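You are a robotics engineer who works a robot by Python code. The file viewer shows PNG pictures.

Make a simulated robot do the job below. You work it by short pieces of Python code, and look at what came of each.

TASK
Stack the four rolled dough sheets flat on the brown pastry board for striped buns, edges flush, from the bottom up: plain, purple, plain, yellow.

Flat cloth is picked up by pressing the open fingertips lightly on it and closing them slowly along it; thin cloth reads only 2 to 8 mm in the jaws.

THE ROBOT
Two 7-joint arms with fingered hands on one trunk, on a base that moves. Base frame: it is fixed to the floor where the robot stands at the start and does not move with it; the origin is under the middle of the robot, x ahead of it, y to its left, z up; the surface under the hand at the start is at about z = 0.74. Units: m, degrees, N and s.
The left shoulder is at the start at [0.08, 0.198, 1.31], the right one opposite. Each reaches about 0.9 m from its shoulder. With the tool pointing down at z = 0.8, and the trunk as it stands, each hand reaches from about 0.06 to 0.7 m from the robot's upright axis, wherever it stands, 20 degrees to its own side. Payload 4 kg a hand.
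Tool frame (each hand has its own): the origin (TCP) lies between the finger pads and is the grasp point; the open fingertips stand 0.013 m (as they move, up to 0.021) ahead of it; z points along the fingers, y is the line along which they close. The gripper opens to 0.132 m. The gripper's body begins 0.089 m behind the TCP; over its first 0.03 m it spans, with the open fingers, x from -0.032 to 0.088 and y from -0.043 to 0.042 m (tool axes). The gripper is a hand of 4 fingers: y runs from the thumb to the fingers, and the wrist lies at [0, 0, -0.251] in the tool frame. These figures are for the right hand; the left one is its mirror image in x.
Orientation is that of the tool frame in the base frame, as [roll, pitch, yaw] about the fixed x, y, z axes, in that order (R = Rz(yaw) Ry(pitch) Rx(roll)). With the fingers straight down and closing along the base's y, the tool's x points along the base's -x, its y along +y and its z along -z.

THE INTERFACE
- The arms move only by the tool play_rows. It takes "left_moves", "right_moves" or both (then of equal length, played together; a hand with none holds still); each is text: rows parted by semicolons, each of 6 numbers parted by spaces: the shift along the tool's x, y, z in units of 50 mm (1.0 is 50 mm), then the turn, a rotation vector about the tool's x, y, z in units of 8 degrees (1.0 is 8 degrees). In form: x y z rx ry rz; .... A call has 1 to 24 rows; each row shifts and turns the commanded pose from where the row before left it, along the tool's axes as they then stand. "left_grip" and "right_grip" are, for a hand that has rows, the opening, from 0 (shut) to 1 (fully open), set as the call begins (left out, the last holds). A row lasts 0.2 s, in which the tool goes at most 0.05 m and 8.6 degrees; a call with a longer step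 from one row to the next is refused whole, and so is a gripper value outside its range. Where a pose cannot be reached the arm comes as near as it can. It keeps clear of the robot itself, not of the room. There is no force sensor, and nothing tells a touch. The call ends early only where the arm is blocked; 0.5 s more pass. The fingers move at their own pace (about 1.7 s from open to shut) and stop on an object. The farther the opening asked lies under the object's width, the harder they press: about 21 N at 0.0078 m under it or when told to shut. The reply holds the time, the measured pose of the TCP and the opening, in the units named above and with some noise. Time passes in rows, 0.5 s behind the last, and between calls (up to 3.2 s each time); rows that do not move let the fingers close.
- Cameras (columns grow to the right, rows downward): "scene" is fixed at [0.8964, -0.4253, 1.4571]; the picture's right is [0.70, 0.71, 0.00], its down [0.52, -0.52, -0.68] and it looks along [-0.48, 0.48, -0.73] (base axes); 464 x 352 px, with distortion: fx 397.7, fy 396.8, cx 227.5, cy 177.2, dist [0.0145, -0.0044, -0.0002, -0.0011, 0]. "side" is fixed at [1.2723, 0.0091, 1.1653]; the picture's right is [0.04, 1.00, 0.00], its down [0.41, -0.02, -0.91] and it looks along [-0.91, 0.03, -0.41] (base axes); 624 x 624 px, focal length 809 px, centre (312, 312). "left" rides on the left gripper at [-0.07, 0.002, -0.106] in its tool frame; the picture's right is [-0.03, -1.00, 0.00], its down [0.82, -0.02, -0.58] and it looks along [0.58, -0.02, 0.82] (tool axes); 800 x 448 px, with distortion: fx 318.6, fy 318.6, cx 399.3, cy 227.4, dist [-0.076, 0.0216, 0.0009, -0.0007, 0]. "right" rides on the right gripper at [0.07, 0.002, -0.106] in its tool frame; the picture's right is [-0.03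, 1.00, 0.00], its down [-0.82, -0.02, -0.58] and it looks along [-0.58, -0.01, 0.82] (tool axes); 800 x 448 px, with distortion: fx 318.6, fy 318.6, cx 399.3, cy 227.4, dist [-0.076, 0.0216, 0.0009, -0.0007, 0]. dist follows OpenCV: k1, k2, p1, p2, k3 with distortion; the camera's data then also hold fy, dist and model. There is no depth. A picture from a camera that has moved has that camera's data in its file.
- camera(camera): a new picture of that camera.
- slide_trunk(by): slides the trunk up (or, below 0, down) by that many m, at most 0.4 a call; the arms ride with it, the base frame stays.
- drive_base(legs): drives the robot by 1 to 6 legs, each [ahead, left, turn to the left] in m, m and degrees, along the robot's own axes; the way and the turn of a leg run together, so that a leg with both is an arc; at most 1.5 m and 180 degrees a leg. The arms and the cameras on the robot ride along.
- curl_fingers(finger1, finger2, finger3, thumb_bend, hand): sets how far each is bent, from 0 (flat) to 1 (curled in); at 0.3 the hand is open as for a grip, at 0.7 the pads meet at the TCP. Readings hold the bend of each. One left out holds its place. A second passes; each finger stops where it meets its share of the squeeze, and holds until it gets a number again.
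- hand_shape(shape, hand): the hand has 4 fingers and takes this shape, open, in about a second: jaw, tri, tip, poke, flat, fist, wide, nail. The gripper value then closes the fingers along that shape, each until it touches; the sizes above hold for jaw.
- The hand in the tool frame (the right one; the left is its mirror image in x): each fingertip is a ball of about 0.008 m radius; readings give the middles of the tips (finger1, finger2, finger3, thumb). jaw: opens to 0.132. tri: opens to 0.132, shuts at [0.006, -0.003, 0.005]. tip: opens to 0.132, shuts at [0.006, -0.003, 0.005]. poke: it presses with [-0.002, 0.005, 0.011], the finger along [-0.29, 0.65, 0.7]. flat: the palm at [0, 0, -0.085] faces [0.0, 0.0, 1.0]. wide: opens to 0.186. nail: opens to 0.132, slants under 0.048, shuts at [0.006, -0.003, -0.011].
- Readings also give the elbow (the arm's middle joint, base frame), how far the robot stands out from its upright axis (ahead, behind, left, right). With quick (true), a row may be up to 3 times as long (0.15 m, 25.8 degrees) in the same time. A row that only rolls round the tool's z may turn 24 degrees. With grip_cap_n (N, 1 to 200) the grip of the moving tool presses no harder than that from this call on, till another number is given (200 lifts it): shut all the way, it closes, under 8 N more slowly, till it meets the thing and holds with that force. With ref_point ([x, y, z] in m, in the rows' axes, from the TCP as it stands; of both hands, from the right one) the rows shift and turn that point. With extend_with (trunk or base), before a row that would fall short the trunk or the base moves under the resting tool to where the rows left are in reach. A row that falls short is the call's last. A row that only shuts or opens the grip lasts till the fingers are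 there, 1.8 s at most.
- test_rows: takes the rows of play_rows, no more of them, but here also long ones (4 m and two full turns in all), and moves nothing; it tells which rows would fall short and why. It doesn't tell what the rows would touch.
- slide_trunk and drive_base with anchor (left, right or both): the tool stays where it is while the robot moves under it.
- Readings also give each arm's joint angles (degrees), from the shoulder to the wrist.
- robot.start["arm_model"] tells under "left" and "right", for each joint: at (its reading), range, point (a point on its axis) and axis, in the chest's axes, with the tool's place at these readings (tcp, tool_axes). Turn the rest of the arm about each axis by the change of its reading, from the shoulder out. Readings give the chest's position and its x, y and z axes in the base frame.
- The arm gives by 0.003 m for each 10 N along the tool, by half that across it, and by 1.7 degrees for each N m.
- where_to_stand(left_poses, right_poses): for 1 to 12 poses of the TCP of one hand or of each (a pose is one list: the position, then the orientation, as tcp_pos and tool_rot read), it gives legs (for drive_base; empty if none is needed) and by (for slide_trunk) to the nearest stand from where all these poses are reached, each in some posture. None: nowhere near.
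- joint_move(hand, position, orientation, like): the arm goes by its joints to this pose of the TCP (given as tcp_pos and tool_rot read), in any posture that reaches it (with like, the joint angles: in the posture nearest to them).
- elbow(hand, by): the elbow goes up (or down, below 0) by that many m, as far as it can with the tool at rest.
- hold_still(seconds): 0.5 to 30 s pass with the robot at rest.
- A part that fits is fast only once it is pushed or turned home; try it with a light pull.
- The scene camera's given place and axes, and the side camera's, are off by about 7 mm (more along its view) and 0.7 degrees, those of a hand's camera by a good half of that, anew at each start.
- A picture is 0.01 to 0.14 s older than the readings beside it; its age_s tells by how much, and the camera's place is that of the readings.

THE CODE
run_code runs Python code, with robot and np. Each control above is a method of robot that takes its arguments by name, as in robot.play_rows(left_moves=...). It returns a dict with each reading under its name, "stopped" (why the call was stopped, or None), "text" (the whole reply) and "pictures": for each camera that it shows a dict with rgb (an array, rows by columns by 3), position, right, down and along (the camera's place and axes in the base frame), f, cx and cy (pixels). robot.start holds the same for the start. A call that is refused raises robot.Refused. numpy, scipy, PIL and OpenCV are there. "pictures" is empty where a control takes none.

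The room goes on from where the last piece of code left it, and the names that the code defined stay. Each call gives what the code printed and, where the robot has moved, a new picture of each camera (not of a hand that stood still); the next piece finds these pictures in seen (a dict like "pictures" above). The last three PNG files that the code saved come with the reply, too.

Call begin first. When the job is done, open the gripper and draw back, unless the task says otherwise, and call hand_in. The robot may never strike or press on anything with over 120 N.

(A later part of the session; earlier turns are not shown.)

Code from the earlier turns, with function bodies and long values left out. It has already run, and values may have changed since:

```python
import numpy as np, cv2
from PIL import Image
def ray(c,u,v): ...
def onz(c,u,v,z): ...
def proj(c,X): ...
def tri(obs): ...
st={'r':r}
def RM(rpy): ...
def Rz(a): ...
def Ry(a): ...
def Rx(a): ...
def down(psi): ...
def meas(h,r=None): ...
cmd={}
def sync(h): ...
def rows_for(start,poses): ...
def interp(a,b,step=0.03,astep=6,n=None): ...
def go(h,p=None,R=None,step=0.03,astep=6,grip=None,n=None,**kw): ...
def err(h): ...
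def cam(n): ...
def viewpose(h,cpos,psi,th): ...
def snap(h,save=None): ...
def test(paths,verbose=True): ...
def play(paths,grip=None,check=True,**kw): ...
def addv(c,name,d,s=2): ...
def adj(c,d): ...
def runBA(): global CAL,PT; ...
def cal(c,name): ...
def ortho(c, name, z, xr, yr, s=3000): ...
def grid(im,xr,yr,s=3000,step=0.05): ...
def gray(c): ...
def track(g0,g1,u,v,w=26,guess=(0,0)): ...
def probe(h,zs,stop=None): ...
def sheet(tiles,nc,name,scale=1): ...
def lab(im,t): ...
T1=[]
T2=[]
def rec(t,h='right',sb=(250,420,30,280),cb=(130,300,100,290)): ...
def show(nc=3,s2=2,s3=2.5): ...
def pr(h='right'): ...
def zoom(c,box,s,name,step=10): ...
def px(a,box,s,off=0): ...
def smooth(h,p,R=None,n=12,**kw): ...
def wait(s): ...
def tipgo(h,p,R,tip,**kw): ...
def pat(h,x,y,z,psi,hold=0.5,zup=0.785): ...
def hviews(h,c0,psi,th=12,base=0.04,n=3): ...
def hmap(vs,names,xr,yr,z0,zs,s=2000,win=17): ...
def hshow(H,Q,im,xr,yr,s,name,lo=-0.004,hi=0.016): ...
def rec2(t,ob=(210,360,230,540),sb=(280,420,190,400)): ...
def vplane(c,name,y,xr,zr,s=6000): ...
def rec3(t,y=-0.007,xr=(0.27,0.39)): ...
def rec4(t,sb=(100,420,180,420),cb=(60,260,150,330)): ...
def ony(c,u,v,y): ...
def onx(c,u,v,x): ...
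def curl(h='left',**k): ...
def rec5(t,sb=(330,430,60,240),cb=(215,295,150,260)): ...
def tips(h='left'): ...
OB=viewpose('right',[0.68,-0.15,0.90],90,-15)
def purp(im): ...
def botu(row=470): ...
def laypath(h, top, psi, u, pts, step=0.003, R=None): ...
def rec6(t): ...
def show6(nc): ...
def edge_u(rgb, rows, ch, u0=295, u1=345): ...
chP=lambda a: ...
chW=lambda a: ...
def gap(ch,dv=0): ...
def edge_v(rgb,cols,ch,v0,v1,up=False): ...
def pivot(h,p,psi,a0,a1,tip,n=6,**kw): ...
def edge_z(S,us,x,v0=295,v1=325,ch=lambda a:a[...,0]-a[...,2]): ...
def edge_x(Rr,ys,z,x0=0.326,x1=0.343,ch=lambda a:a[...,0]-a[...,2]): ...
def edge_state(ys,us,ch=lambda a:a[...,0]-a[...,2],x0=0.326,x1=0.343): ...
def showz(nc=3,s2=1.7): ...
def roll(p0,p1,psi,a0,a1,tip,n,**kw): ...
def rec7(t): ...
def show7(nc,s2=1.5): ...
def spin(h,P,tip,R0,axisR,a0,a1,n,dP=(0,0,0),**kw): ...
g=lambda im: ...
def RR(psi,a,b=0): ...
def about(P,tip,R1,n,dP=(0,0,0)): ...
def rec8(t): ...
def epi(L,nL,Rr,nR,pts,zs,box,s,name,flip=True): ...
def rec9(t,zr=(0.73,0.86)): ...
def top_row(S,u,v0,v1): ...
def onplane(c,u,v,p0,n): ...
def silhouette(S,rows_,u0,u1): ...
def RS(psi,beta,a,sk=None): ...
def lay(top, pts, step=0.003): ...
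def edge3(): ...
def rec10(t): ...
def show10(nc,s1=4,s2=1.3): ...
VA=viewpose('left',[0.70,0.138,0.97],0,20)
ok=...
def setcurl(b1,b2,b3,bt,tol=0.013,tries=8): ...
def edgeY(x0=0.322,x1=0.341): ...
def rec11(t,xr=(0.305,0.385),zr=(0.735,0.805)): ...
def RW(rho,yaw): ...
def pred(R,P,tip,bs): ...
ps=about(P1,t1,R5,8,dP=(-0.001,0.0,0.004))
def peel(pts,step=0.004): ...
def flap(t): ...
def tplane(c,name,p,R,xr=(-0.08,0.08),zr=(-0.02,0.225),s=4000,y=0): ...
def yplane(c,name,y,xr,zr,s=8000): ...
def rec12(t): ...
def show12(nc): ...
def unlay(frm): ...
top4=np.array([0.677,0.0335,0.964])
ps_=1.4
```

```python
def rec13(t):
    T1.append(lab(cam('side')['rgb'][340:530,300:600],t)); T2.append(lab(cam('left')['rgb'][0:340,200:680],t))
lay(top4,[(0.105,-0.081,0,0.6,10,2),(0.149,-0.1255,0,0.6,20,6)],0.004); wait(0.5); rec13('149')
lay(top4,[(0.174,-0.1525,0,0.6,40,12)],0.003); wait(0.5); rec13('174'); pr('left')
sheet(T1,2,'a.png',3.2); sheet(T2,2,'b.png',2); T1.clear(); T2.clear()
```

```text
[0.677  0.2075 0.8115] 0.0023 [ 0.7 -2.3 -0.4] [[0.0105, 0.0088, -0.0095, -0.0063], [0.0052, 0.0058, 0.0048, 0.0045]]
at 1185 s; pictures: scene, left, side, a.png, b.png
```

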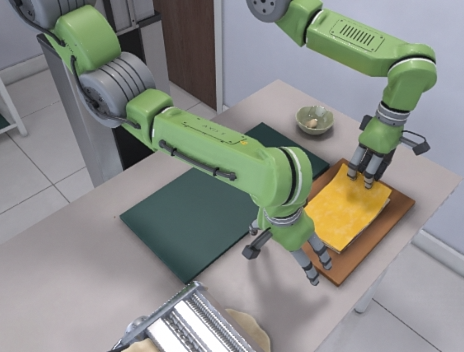

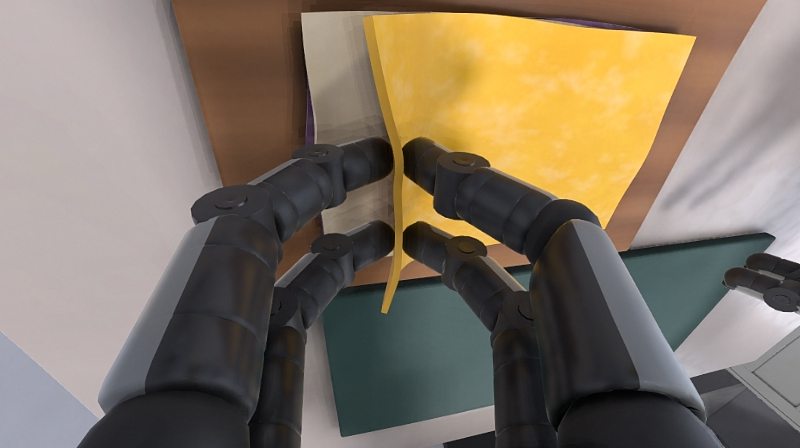

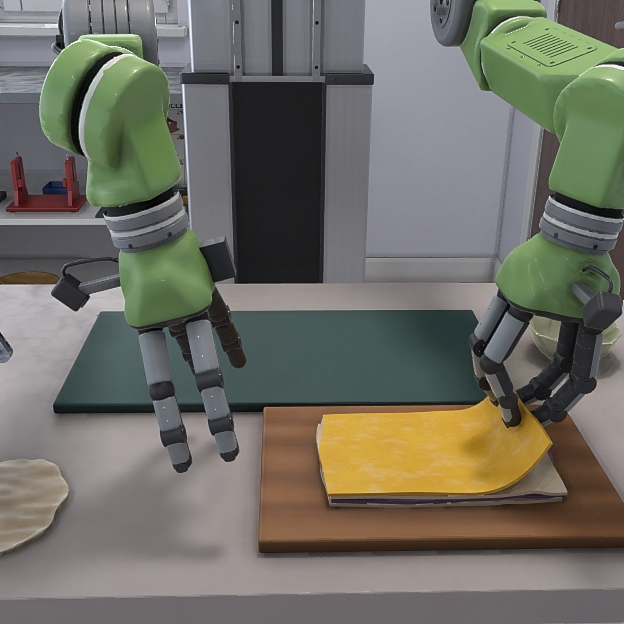

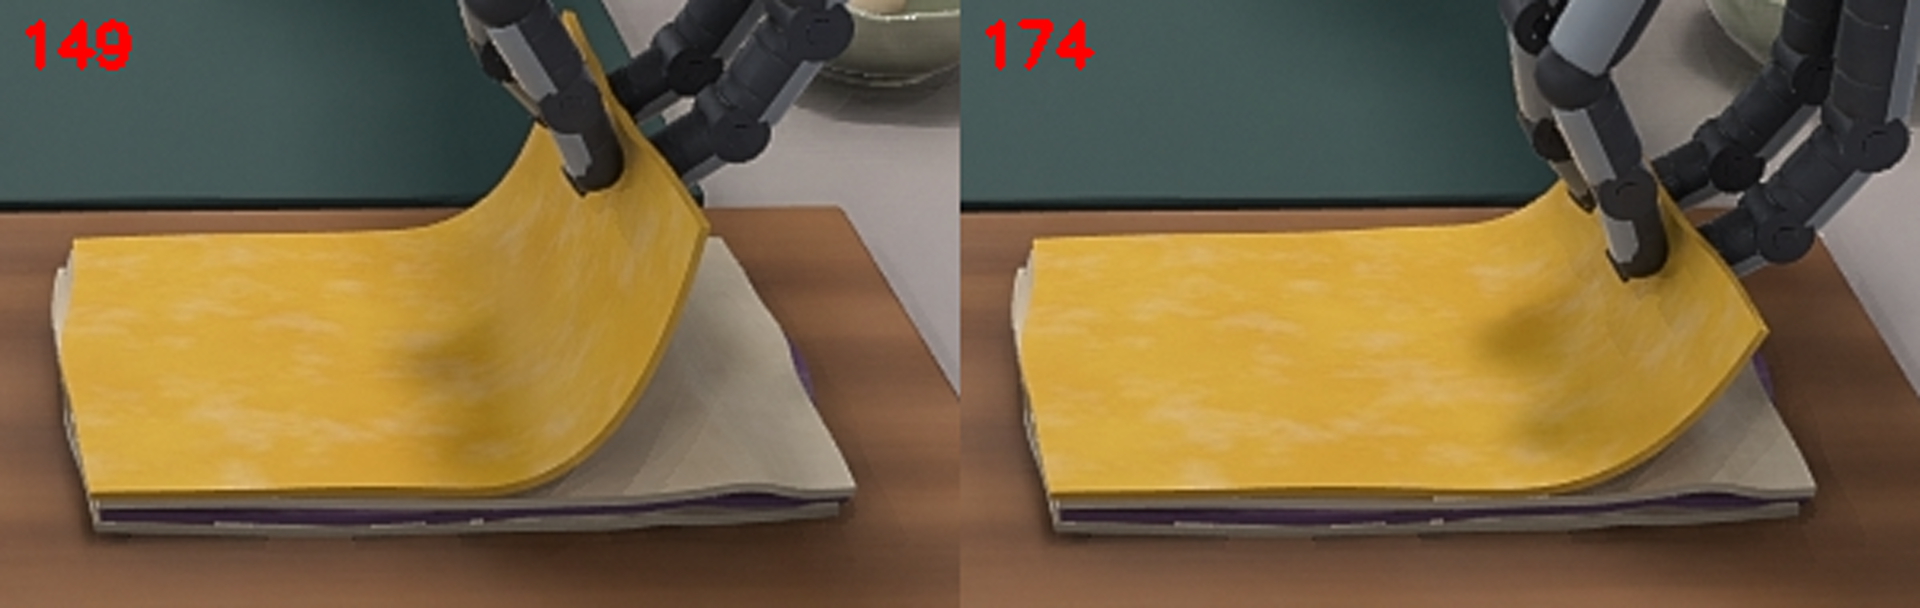

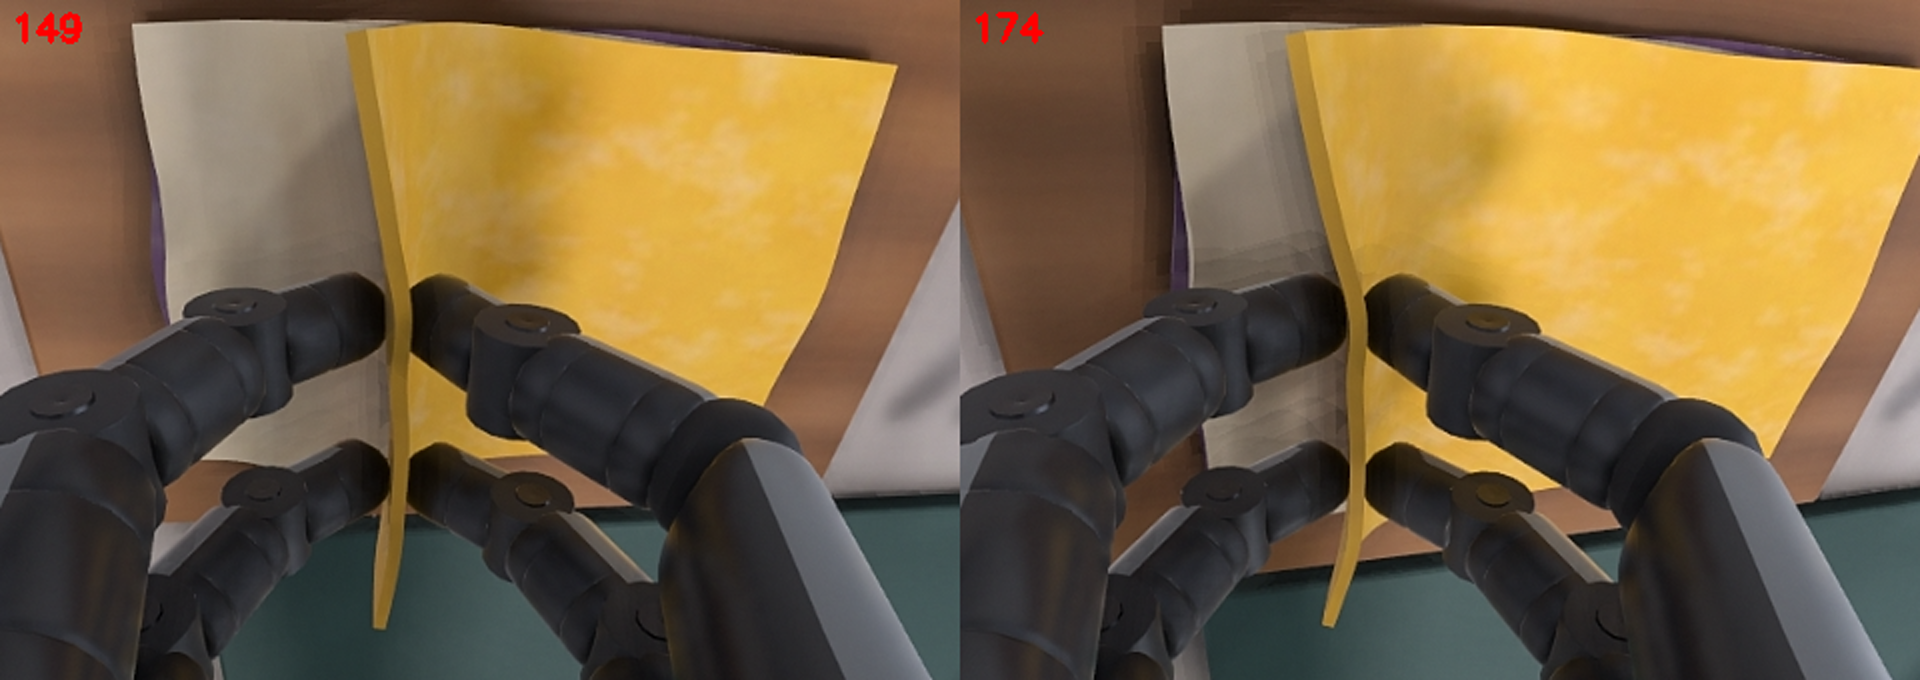

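```python
lay(top4,[(0.186,-0.169,0,0.6,58,15),(0.190,-0.1735,0,0.6,62,15)],0.002); wait(0.6); rec10('low'); print(tips())
for b in (0.68,0.66,0.64): curl(finger3=b,thumb_bend=b)
wait(0.6); rec10('open'); print(tips(),st['r']['left_bend'])
show10(2,4.5,2)
```

```text
[[0.6955 0.2321 0.7821]
 [0.6601 0.23   0.7828]
 [0.6598 0.2119 0.7874]
 [0.6963 0.216  0.7871]]
[[0.696  0.2274 0.786 ]
 [0.6593 0.2261 0.786 ]
 [0.6604 0.2035 0.7895]
 [0.6969 0.2051 0.7901]] [0.72, 0.72, 0.64, 0.64]
at 1192 s; pictures: scene, left, side, a.png, b.png
```

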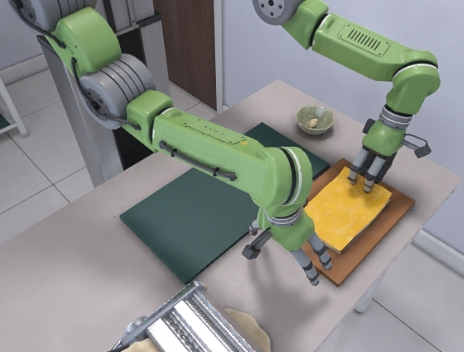

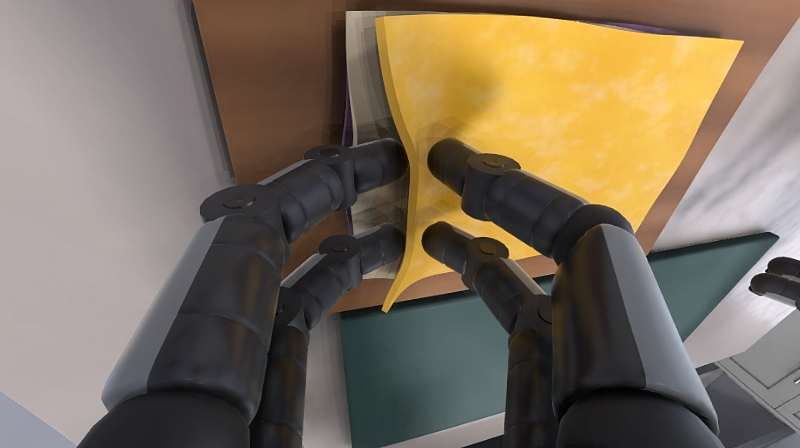

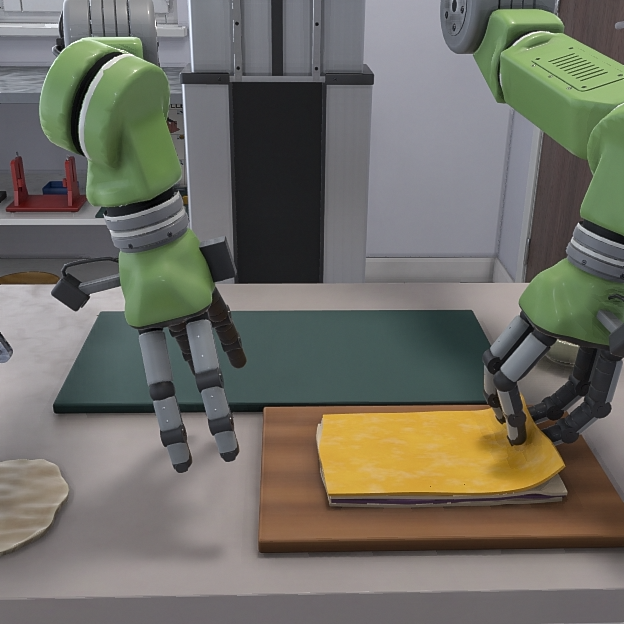

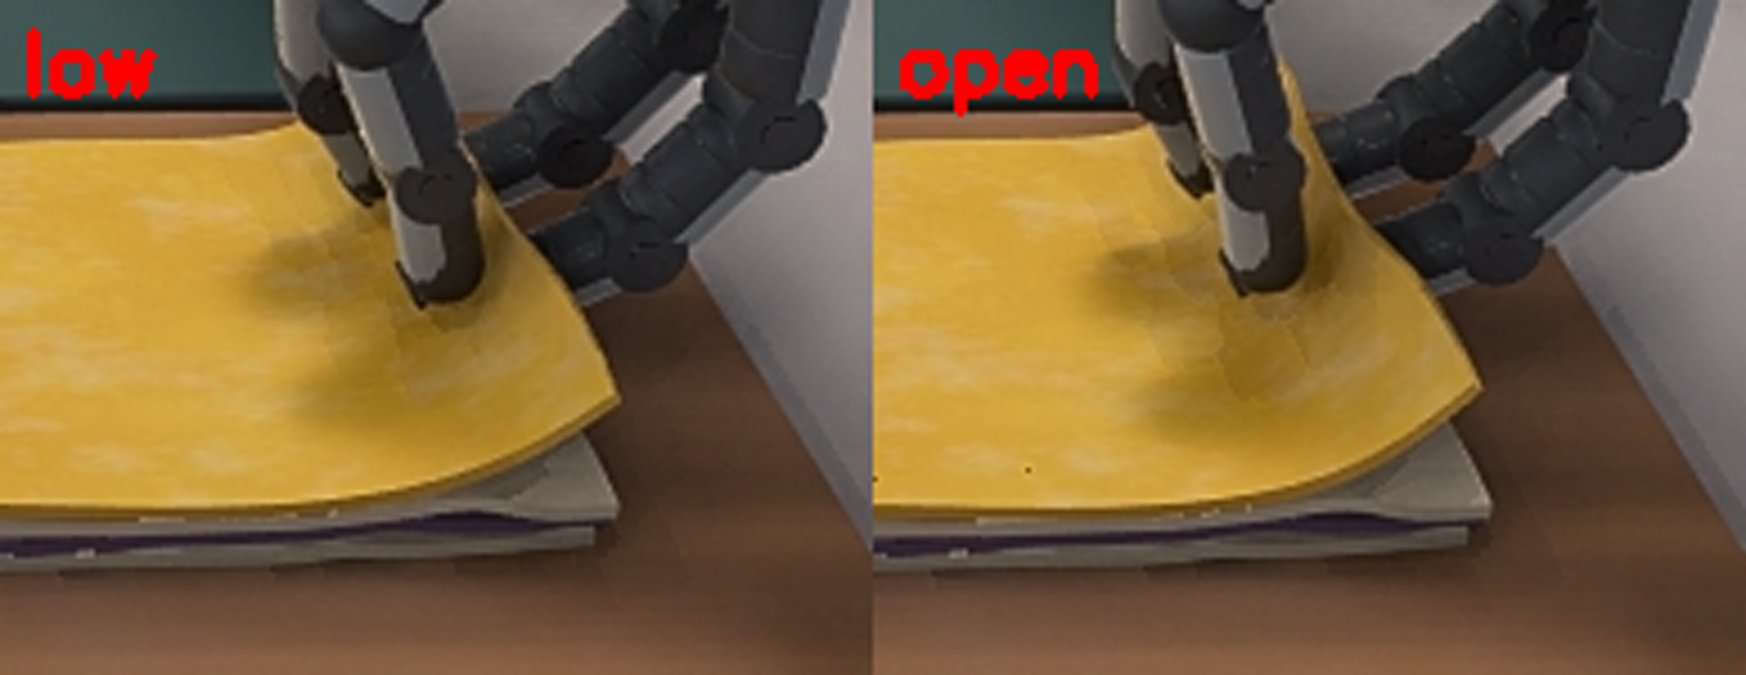

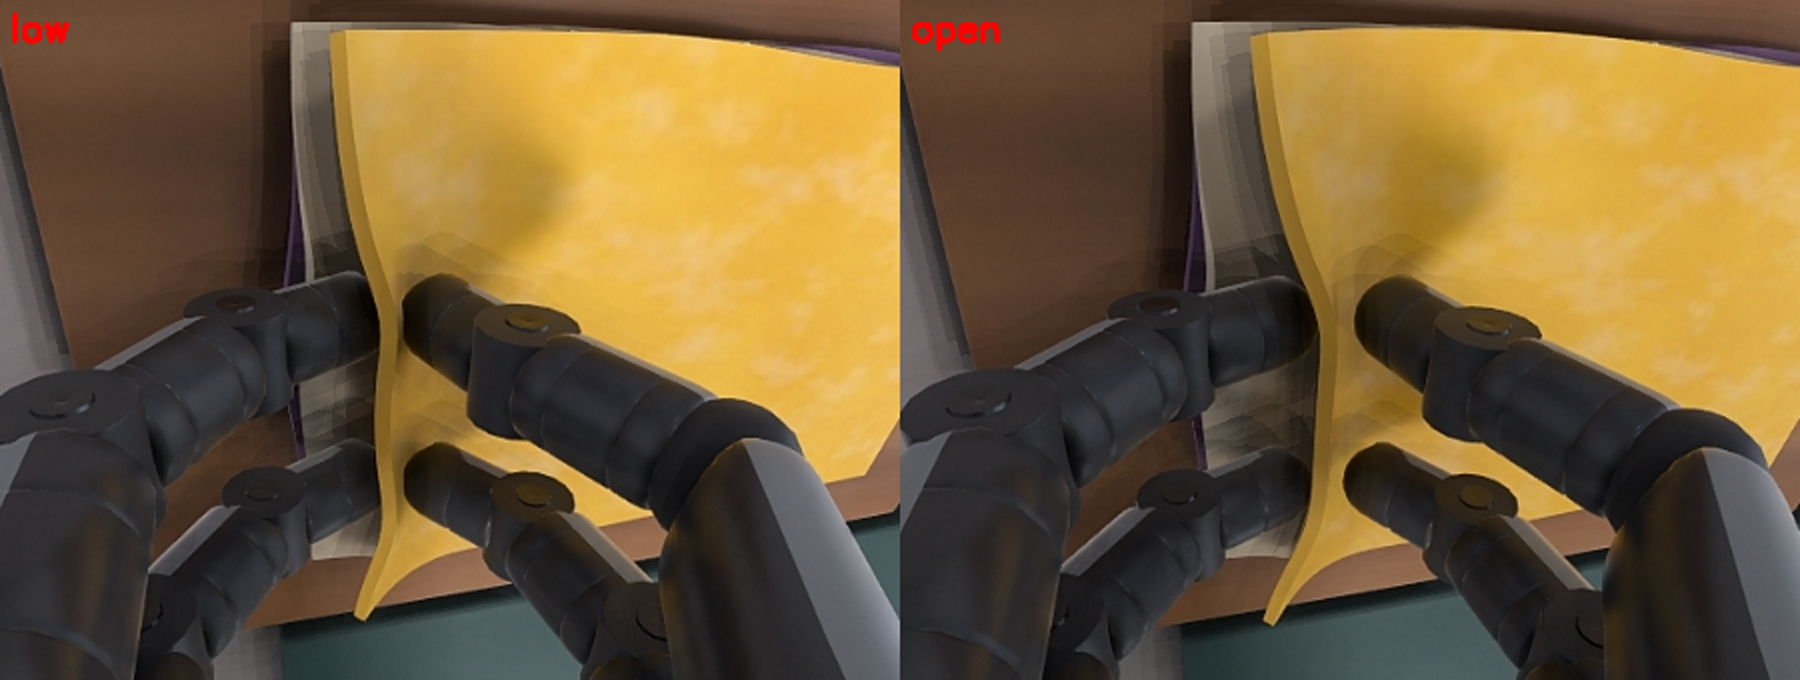

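```python
go('left',cmd['left'][0]+[0,0.012,-0.001],step=0.002); wait(0.5); rec10('+12')
go('left',cmd['left'][0]+[0,0.016,0.003],step=0.002); wait(0.8); rec10('+28')
show10(2,4.5,2)
```

```text
at 1198 s; pictures: scene, left, side, a.png, b.png
```

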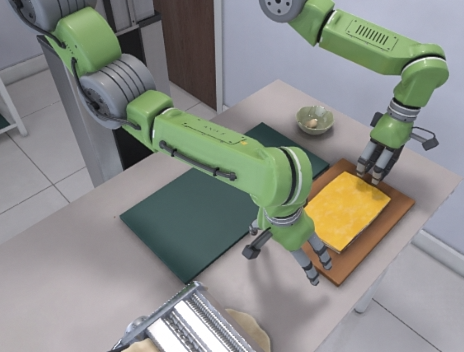

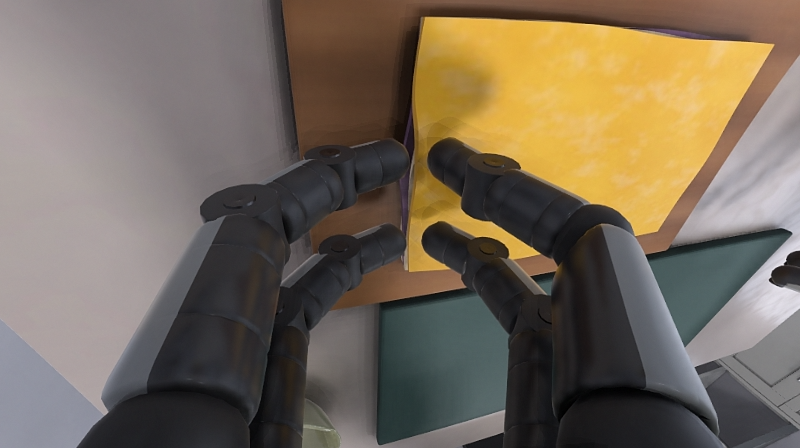

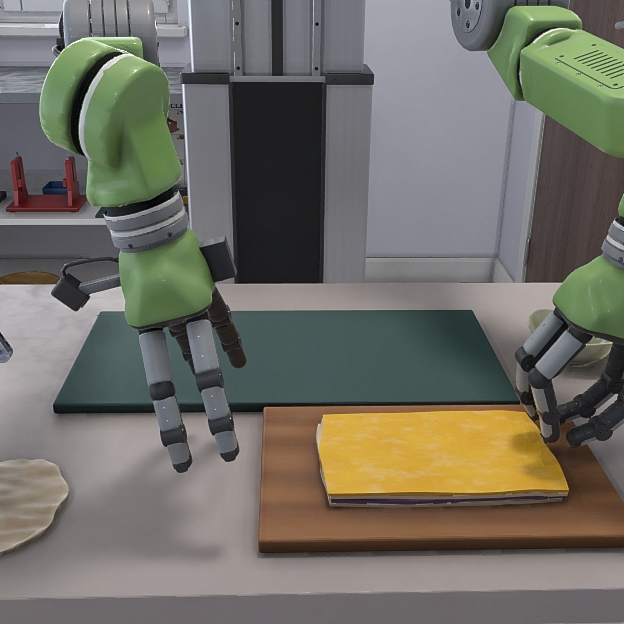

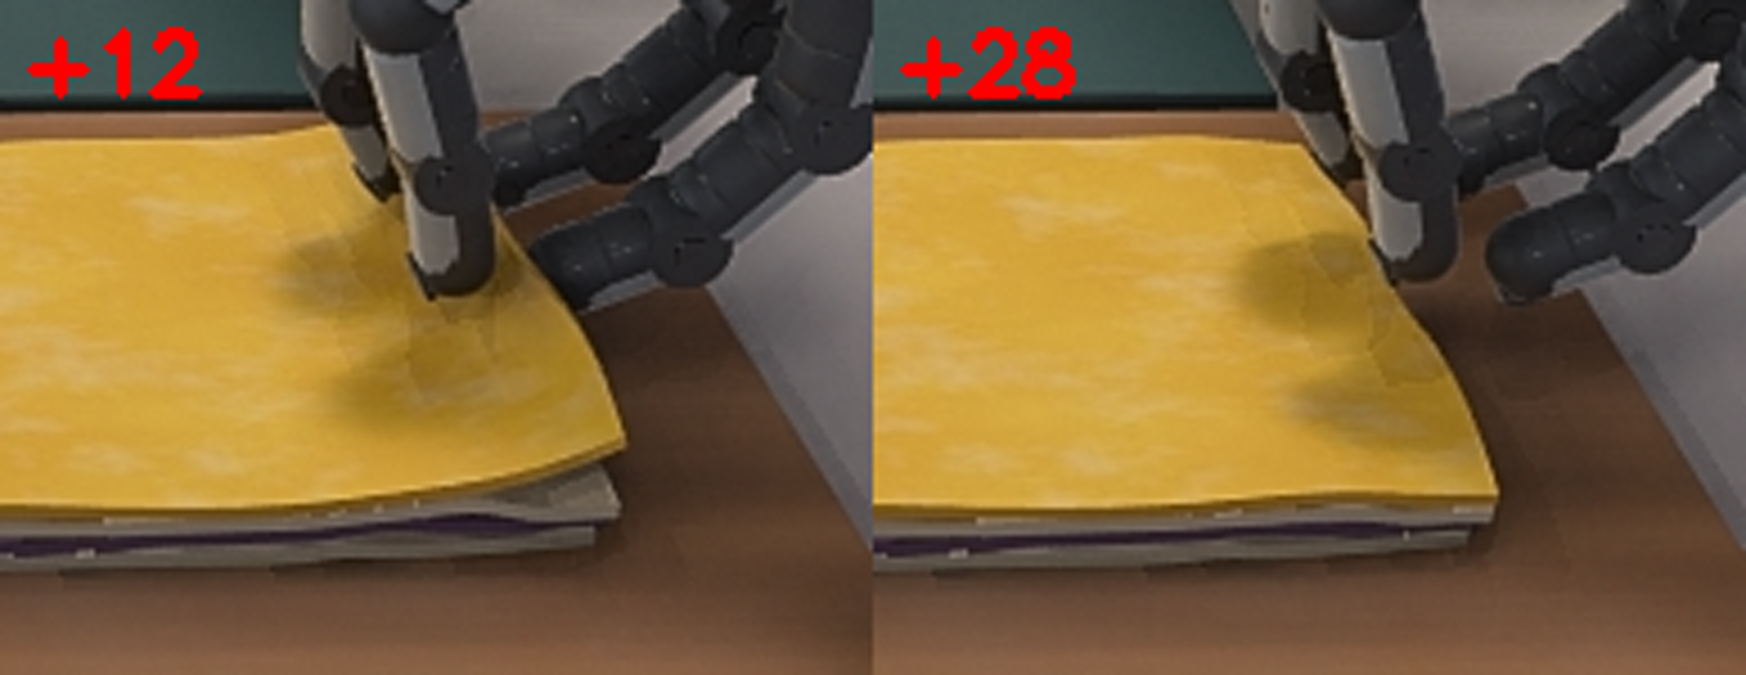

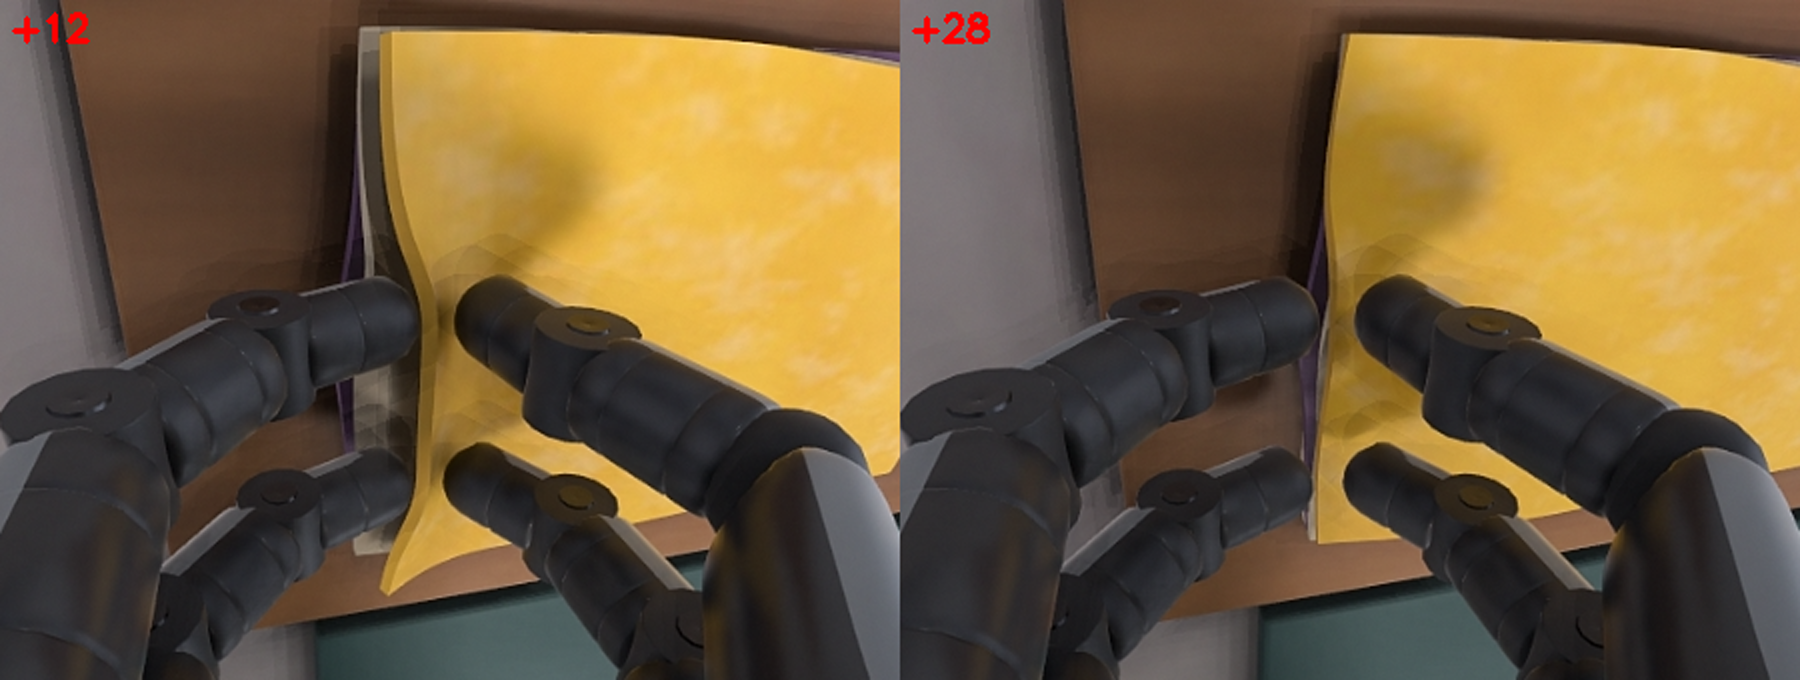

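```python
go('left',cmd['left'][0]+[0,0.002,0.06],step=0.01)
go('left',[VA[0][0],0.19,0.90],VA[1],step=0.02,grip=1.0); go('left',VA[0],VA[1],step=0.02); wait(2); pr('left')
L=cam('left'); S=cam('side'); Rr=cam('right')
im=ortho(L,'left',0.770,(0.585,0.785),(0.0,0.285),5000)
for y in np.arange(0.0,0.285,0.02):
    u=int((0.285-y)*5000); cv2.line(im,(u,0),(u,14),(255,0,0),1); cv2.putText(im,'%.2f'%y,(u-16,30),0,0.45,(255,255,255),1)
for x in np.arange(0.6,0.785,0.02):
    v=int((0.785-x)*5000); cv2.line(im,(0,v),(14,v),(255,0,0),1); cv2.putText(im,'%.2f'%x,(16,v+4),0,0.45,(255,255,255),1)
Image.fromarray(im).save('a.png')
Image.fromarray(cv2.resize(S['rgb'][390:530,295:595],None,fx=6,fy=6,interpolation=cv2.INTER_CUBIC)).save('b.png')
Image.fromarray(cv2.resize(Rr['rgb'][200:380,290:510],None,fx=5,fy=5,interpolation=cv2.INTER_CUBIC)[::-1,::-1]).save('c.png')
```

```text
[0.6705 0.136  0.8465] 0.1304 [ 0.  -1.9 -0.7] [[0.073, 0.0738, -0.0745, -0.074], [0.0056, 0.0048, 0.0044, 0.0039]]
at 1205 s; pictures: scene, left, side, a.png, b.png, c.png
```

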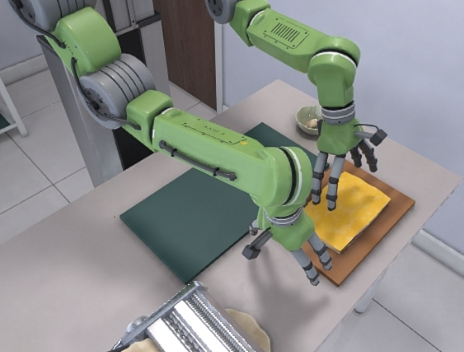

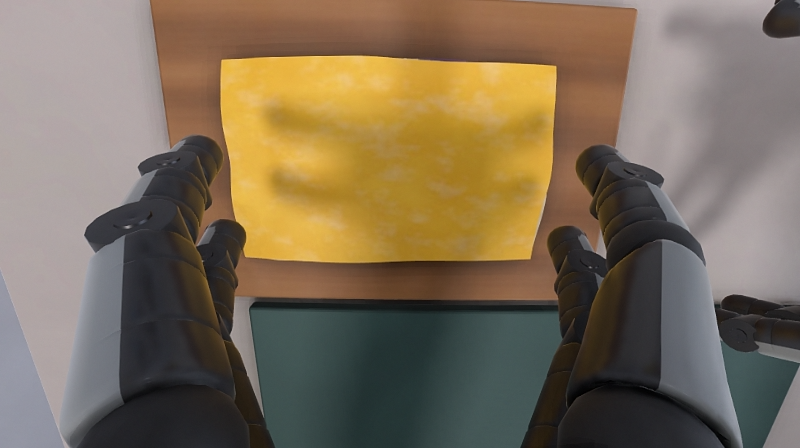

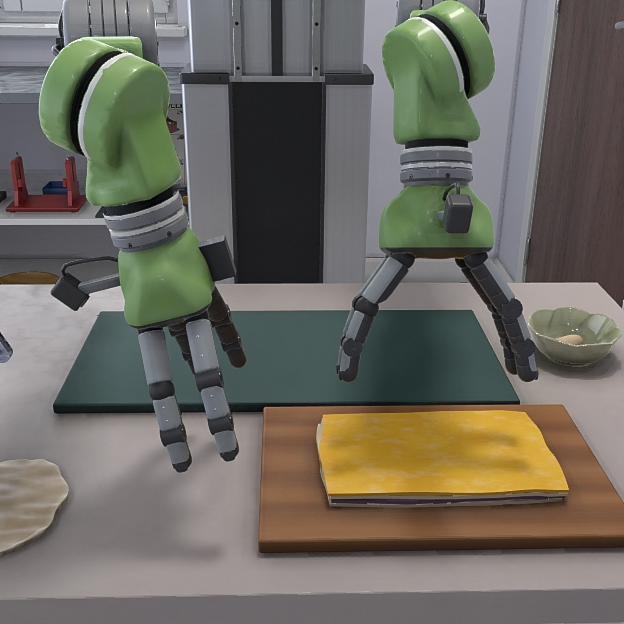

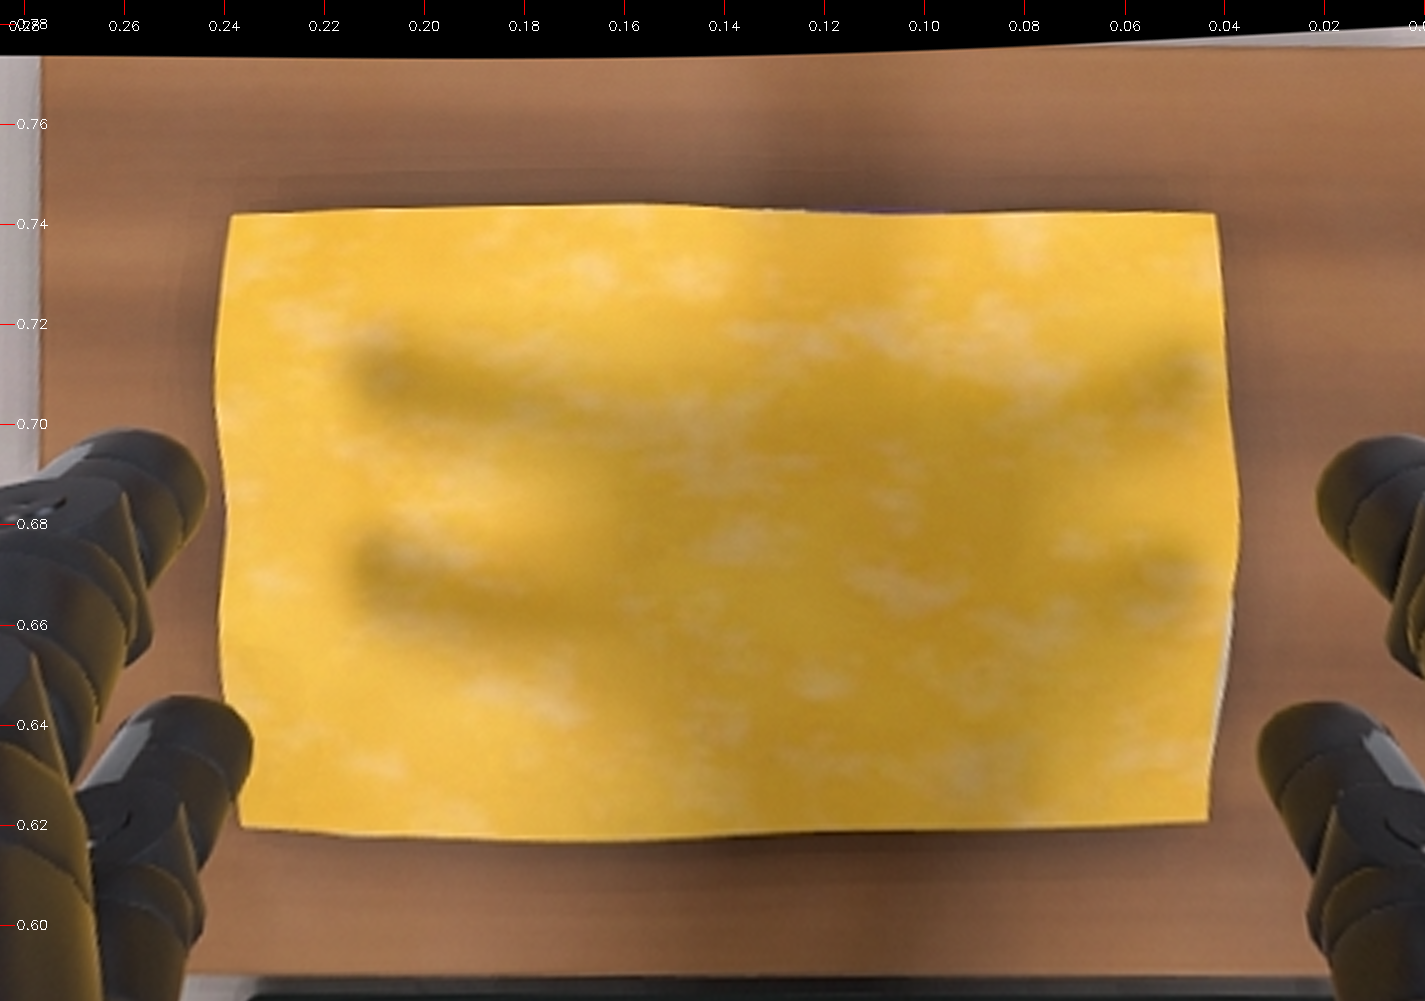

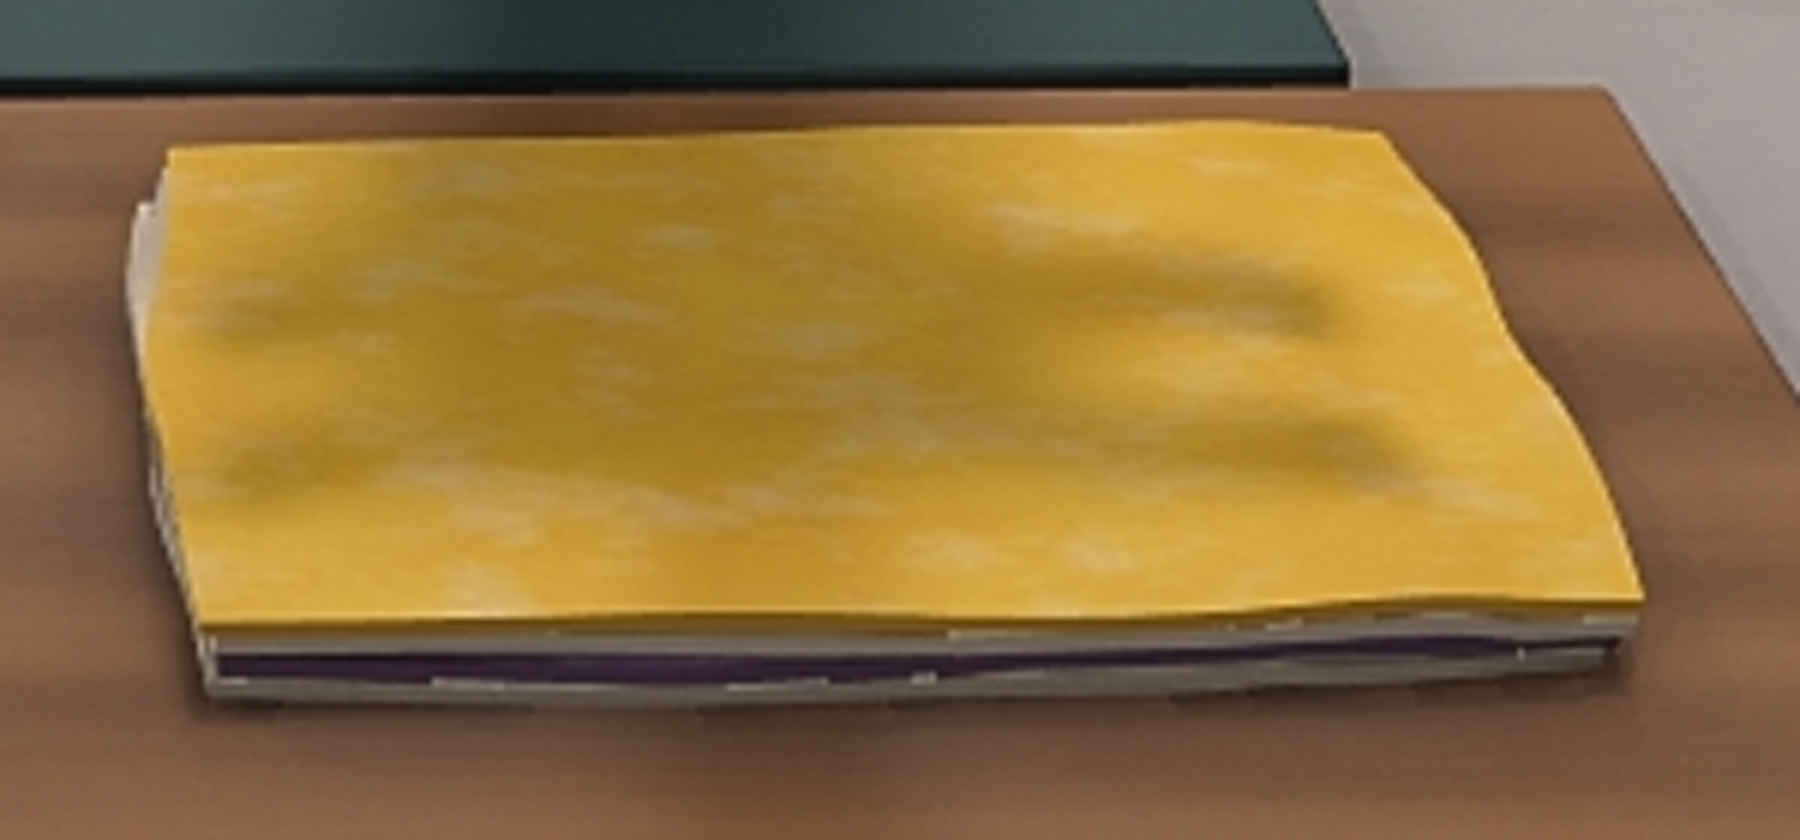

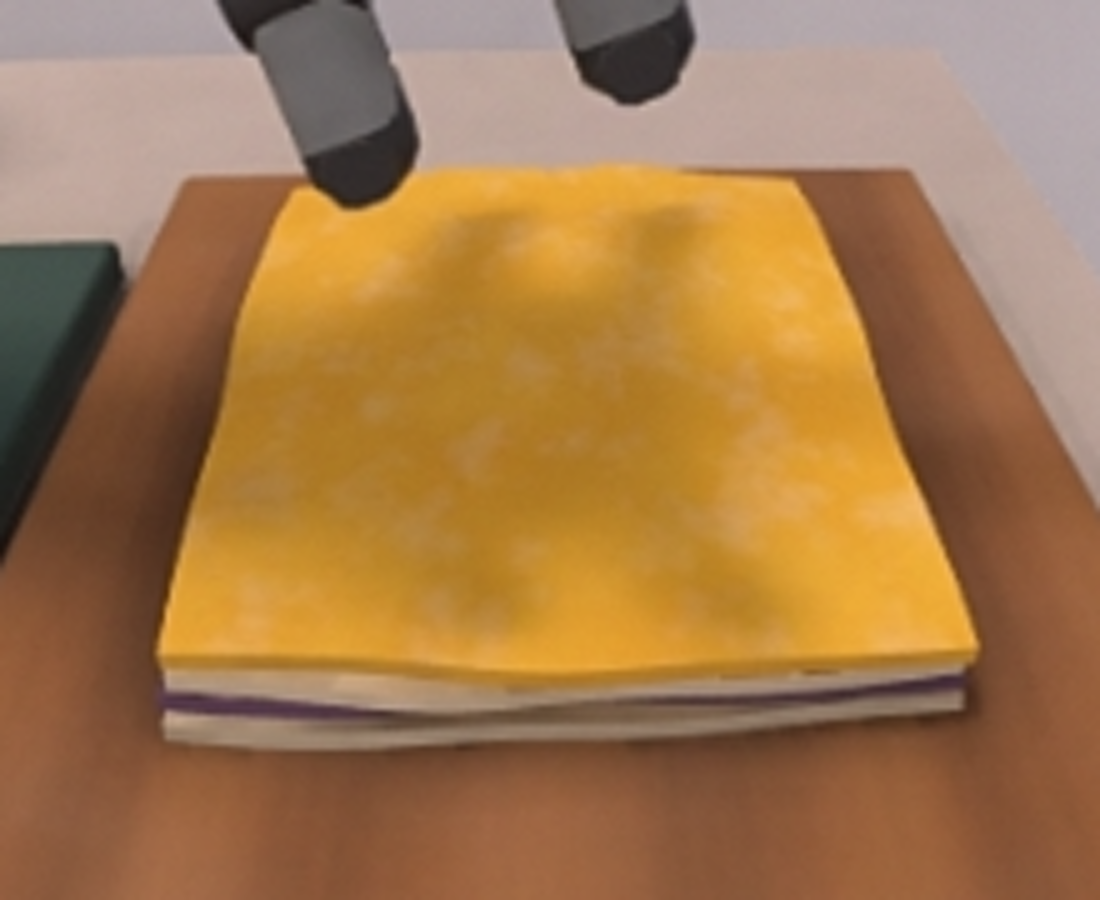

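```python
for p_ in ([0.66,-0.07,0.87],[0.62,-0.09,0.90],[0.47,-0.14,0.92],[0.40,-0.16,0.95]):
    go('right',p_,OB[1],step=0.025)
go('left',cmd['left'][0]+[0,0.03,0.05],step=0.02)
VE=viewpose('left',[0.68,0.37,0.925],90,-10); print(VE[0])
mid=(np.array([0.67,0.24,0.90]),down(45))
ps=interp(cmd['left'],mid,0.02,5)+interp(mid,VE,0.02,5); print(len(ps))
ok=test({'left':[mid,VE]})[0]; print(ok)
if ok:
    play({'left':ps}); wait(1); L=cam('left'); print(tips())
    uv=proj(cal(L,'left'),[0.68,0.24,0.765])[0]; print(uv)
    u,v=int(uv[0]),int(uv[1])
    Image.fromarray(cv2.resize(L['rgb'][max(0,v-50):v+130,u-130:u+130],None,fx=5,fy=5,interpolation=cv2.INTER_CUBIC)[::-1,::-1]).save('a.png')
```

```text
["right hand would fall short: row 3, 4 (row 3: the arm would meet the robot's body; short by 0.007 m and 0.0 degrees; no clear posture reaches the last pose from here; it does with the base -0.1 m ahead and 0.0 to the left; it does with the tool turned by [-11.0, -10.0, -3.0] degrees about the base axes; with extend_with the robot looks for a place from which the rows are in reach)"]
Traceback (most recent call last):
  File "code187", line 2, in <module>
    go('right',p_,OB[1],step=0.025)
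    ~~^^^^^^^^^^^^^^^^^^^^^^^^^^^^^
  File "code4", line 45, in go
    return play({h:interp(cmd[h],(p,R),step,astep,n)},{h:grip} if grip is not None else None,**kw)
  File "code7", line 14, in play
    if not ok: raise RuntimeError('would fall short')
               ^^^^^^^^^^^^^^^^^^^^^^^^^^^^^^^^^^^^^^
RuntimeError: would fall short
at 1209 s; pictures: scene, right, side
```

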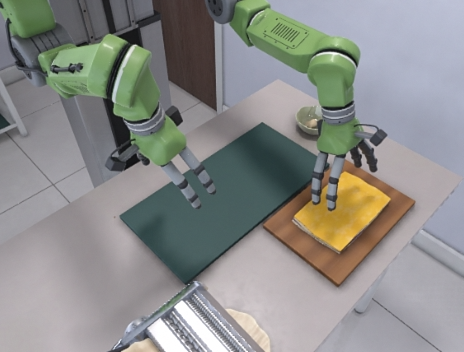

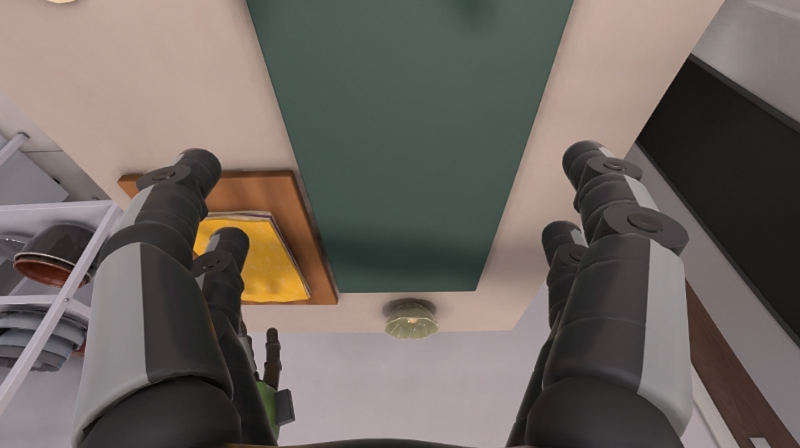

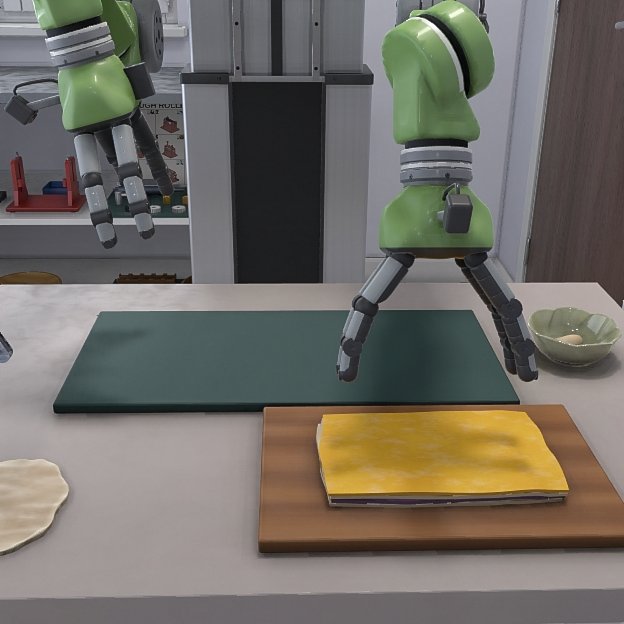

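```python
go('left',cmd['left'][0]+[0,0.03,0.05],step=0.02)
VE=viewpose('left',[0.66,0.36,0.925],90,0); print(VE[0])
mid=(np.array([0.66,0.23,0.89]),down(45))
ps=interp(cmd['left'],mid,0.02,5)+interp(mid,VE,0.02,5); print(len(ps))
ok=test({'left':[mid,VE]})[0]; print(ok)
if ok:
    play({'left':ps}); wait(1); L=cam('left'); print(tips())
    uv=proj(cal(L,'left'),[0.68,0.24,0.765])[0]; print(uv)
    u,v=int(uv[0]),int(uv[1])
    Image.fromarray(cv2.resize(L['rgb'][max(0,v-50):v+130,u-150:u+150],None,fx=5,fy=5,interpolation=cv2.INTER_CUBIC)[::-1,::-1]).save('a.png')
```

```text
[0.662 0.29  0.819]
19
True
[[0.5899 0.3072 0.813 ]
 [0.5889 0.2714 0.8138]
 [0.7372 0.2705 0.8134]
 [0.7369 0.3088 0.8139]]
[425.7533846  229.52344899]
at 1216 s; pictures: scene, left, side, a.png
```

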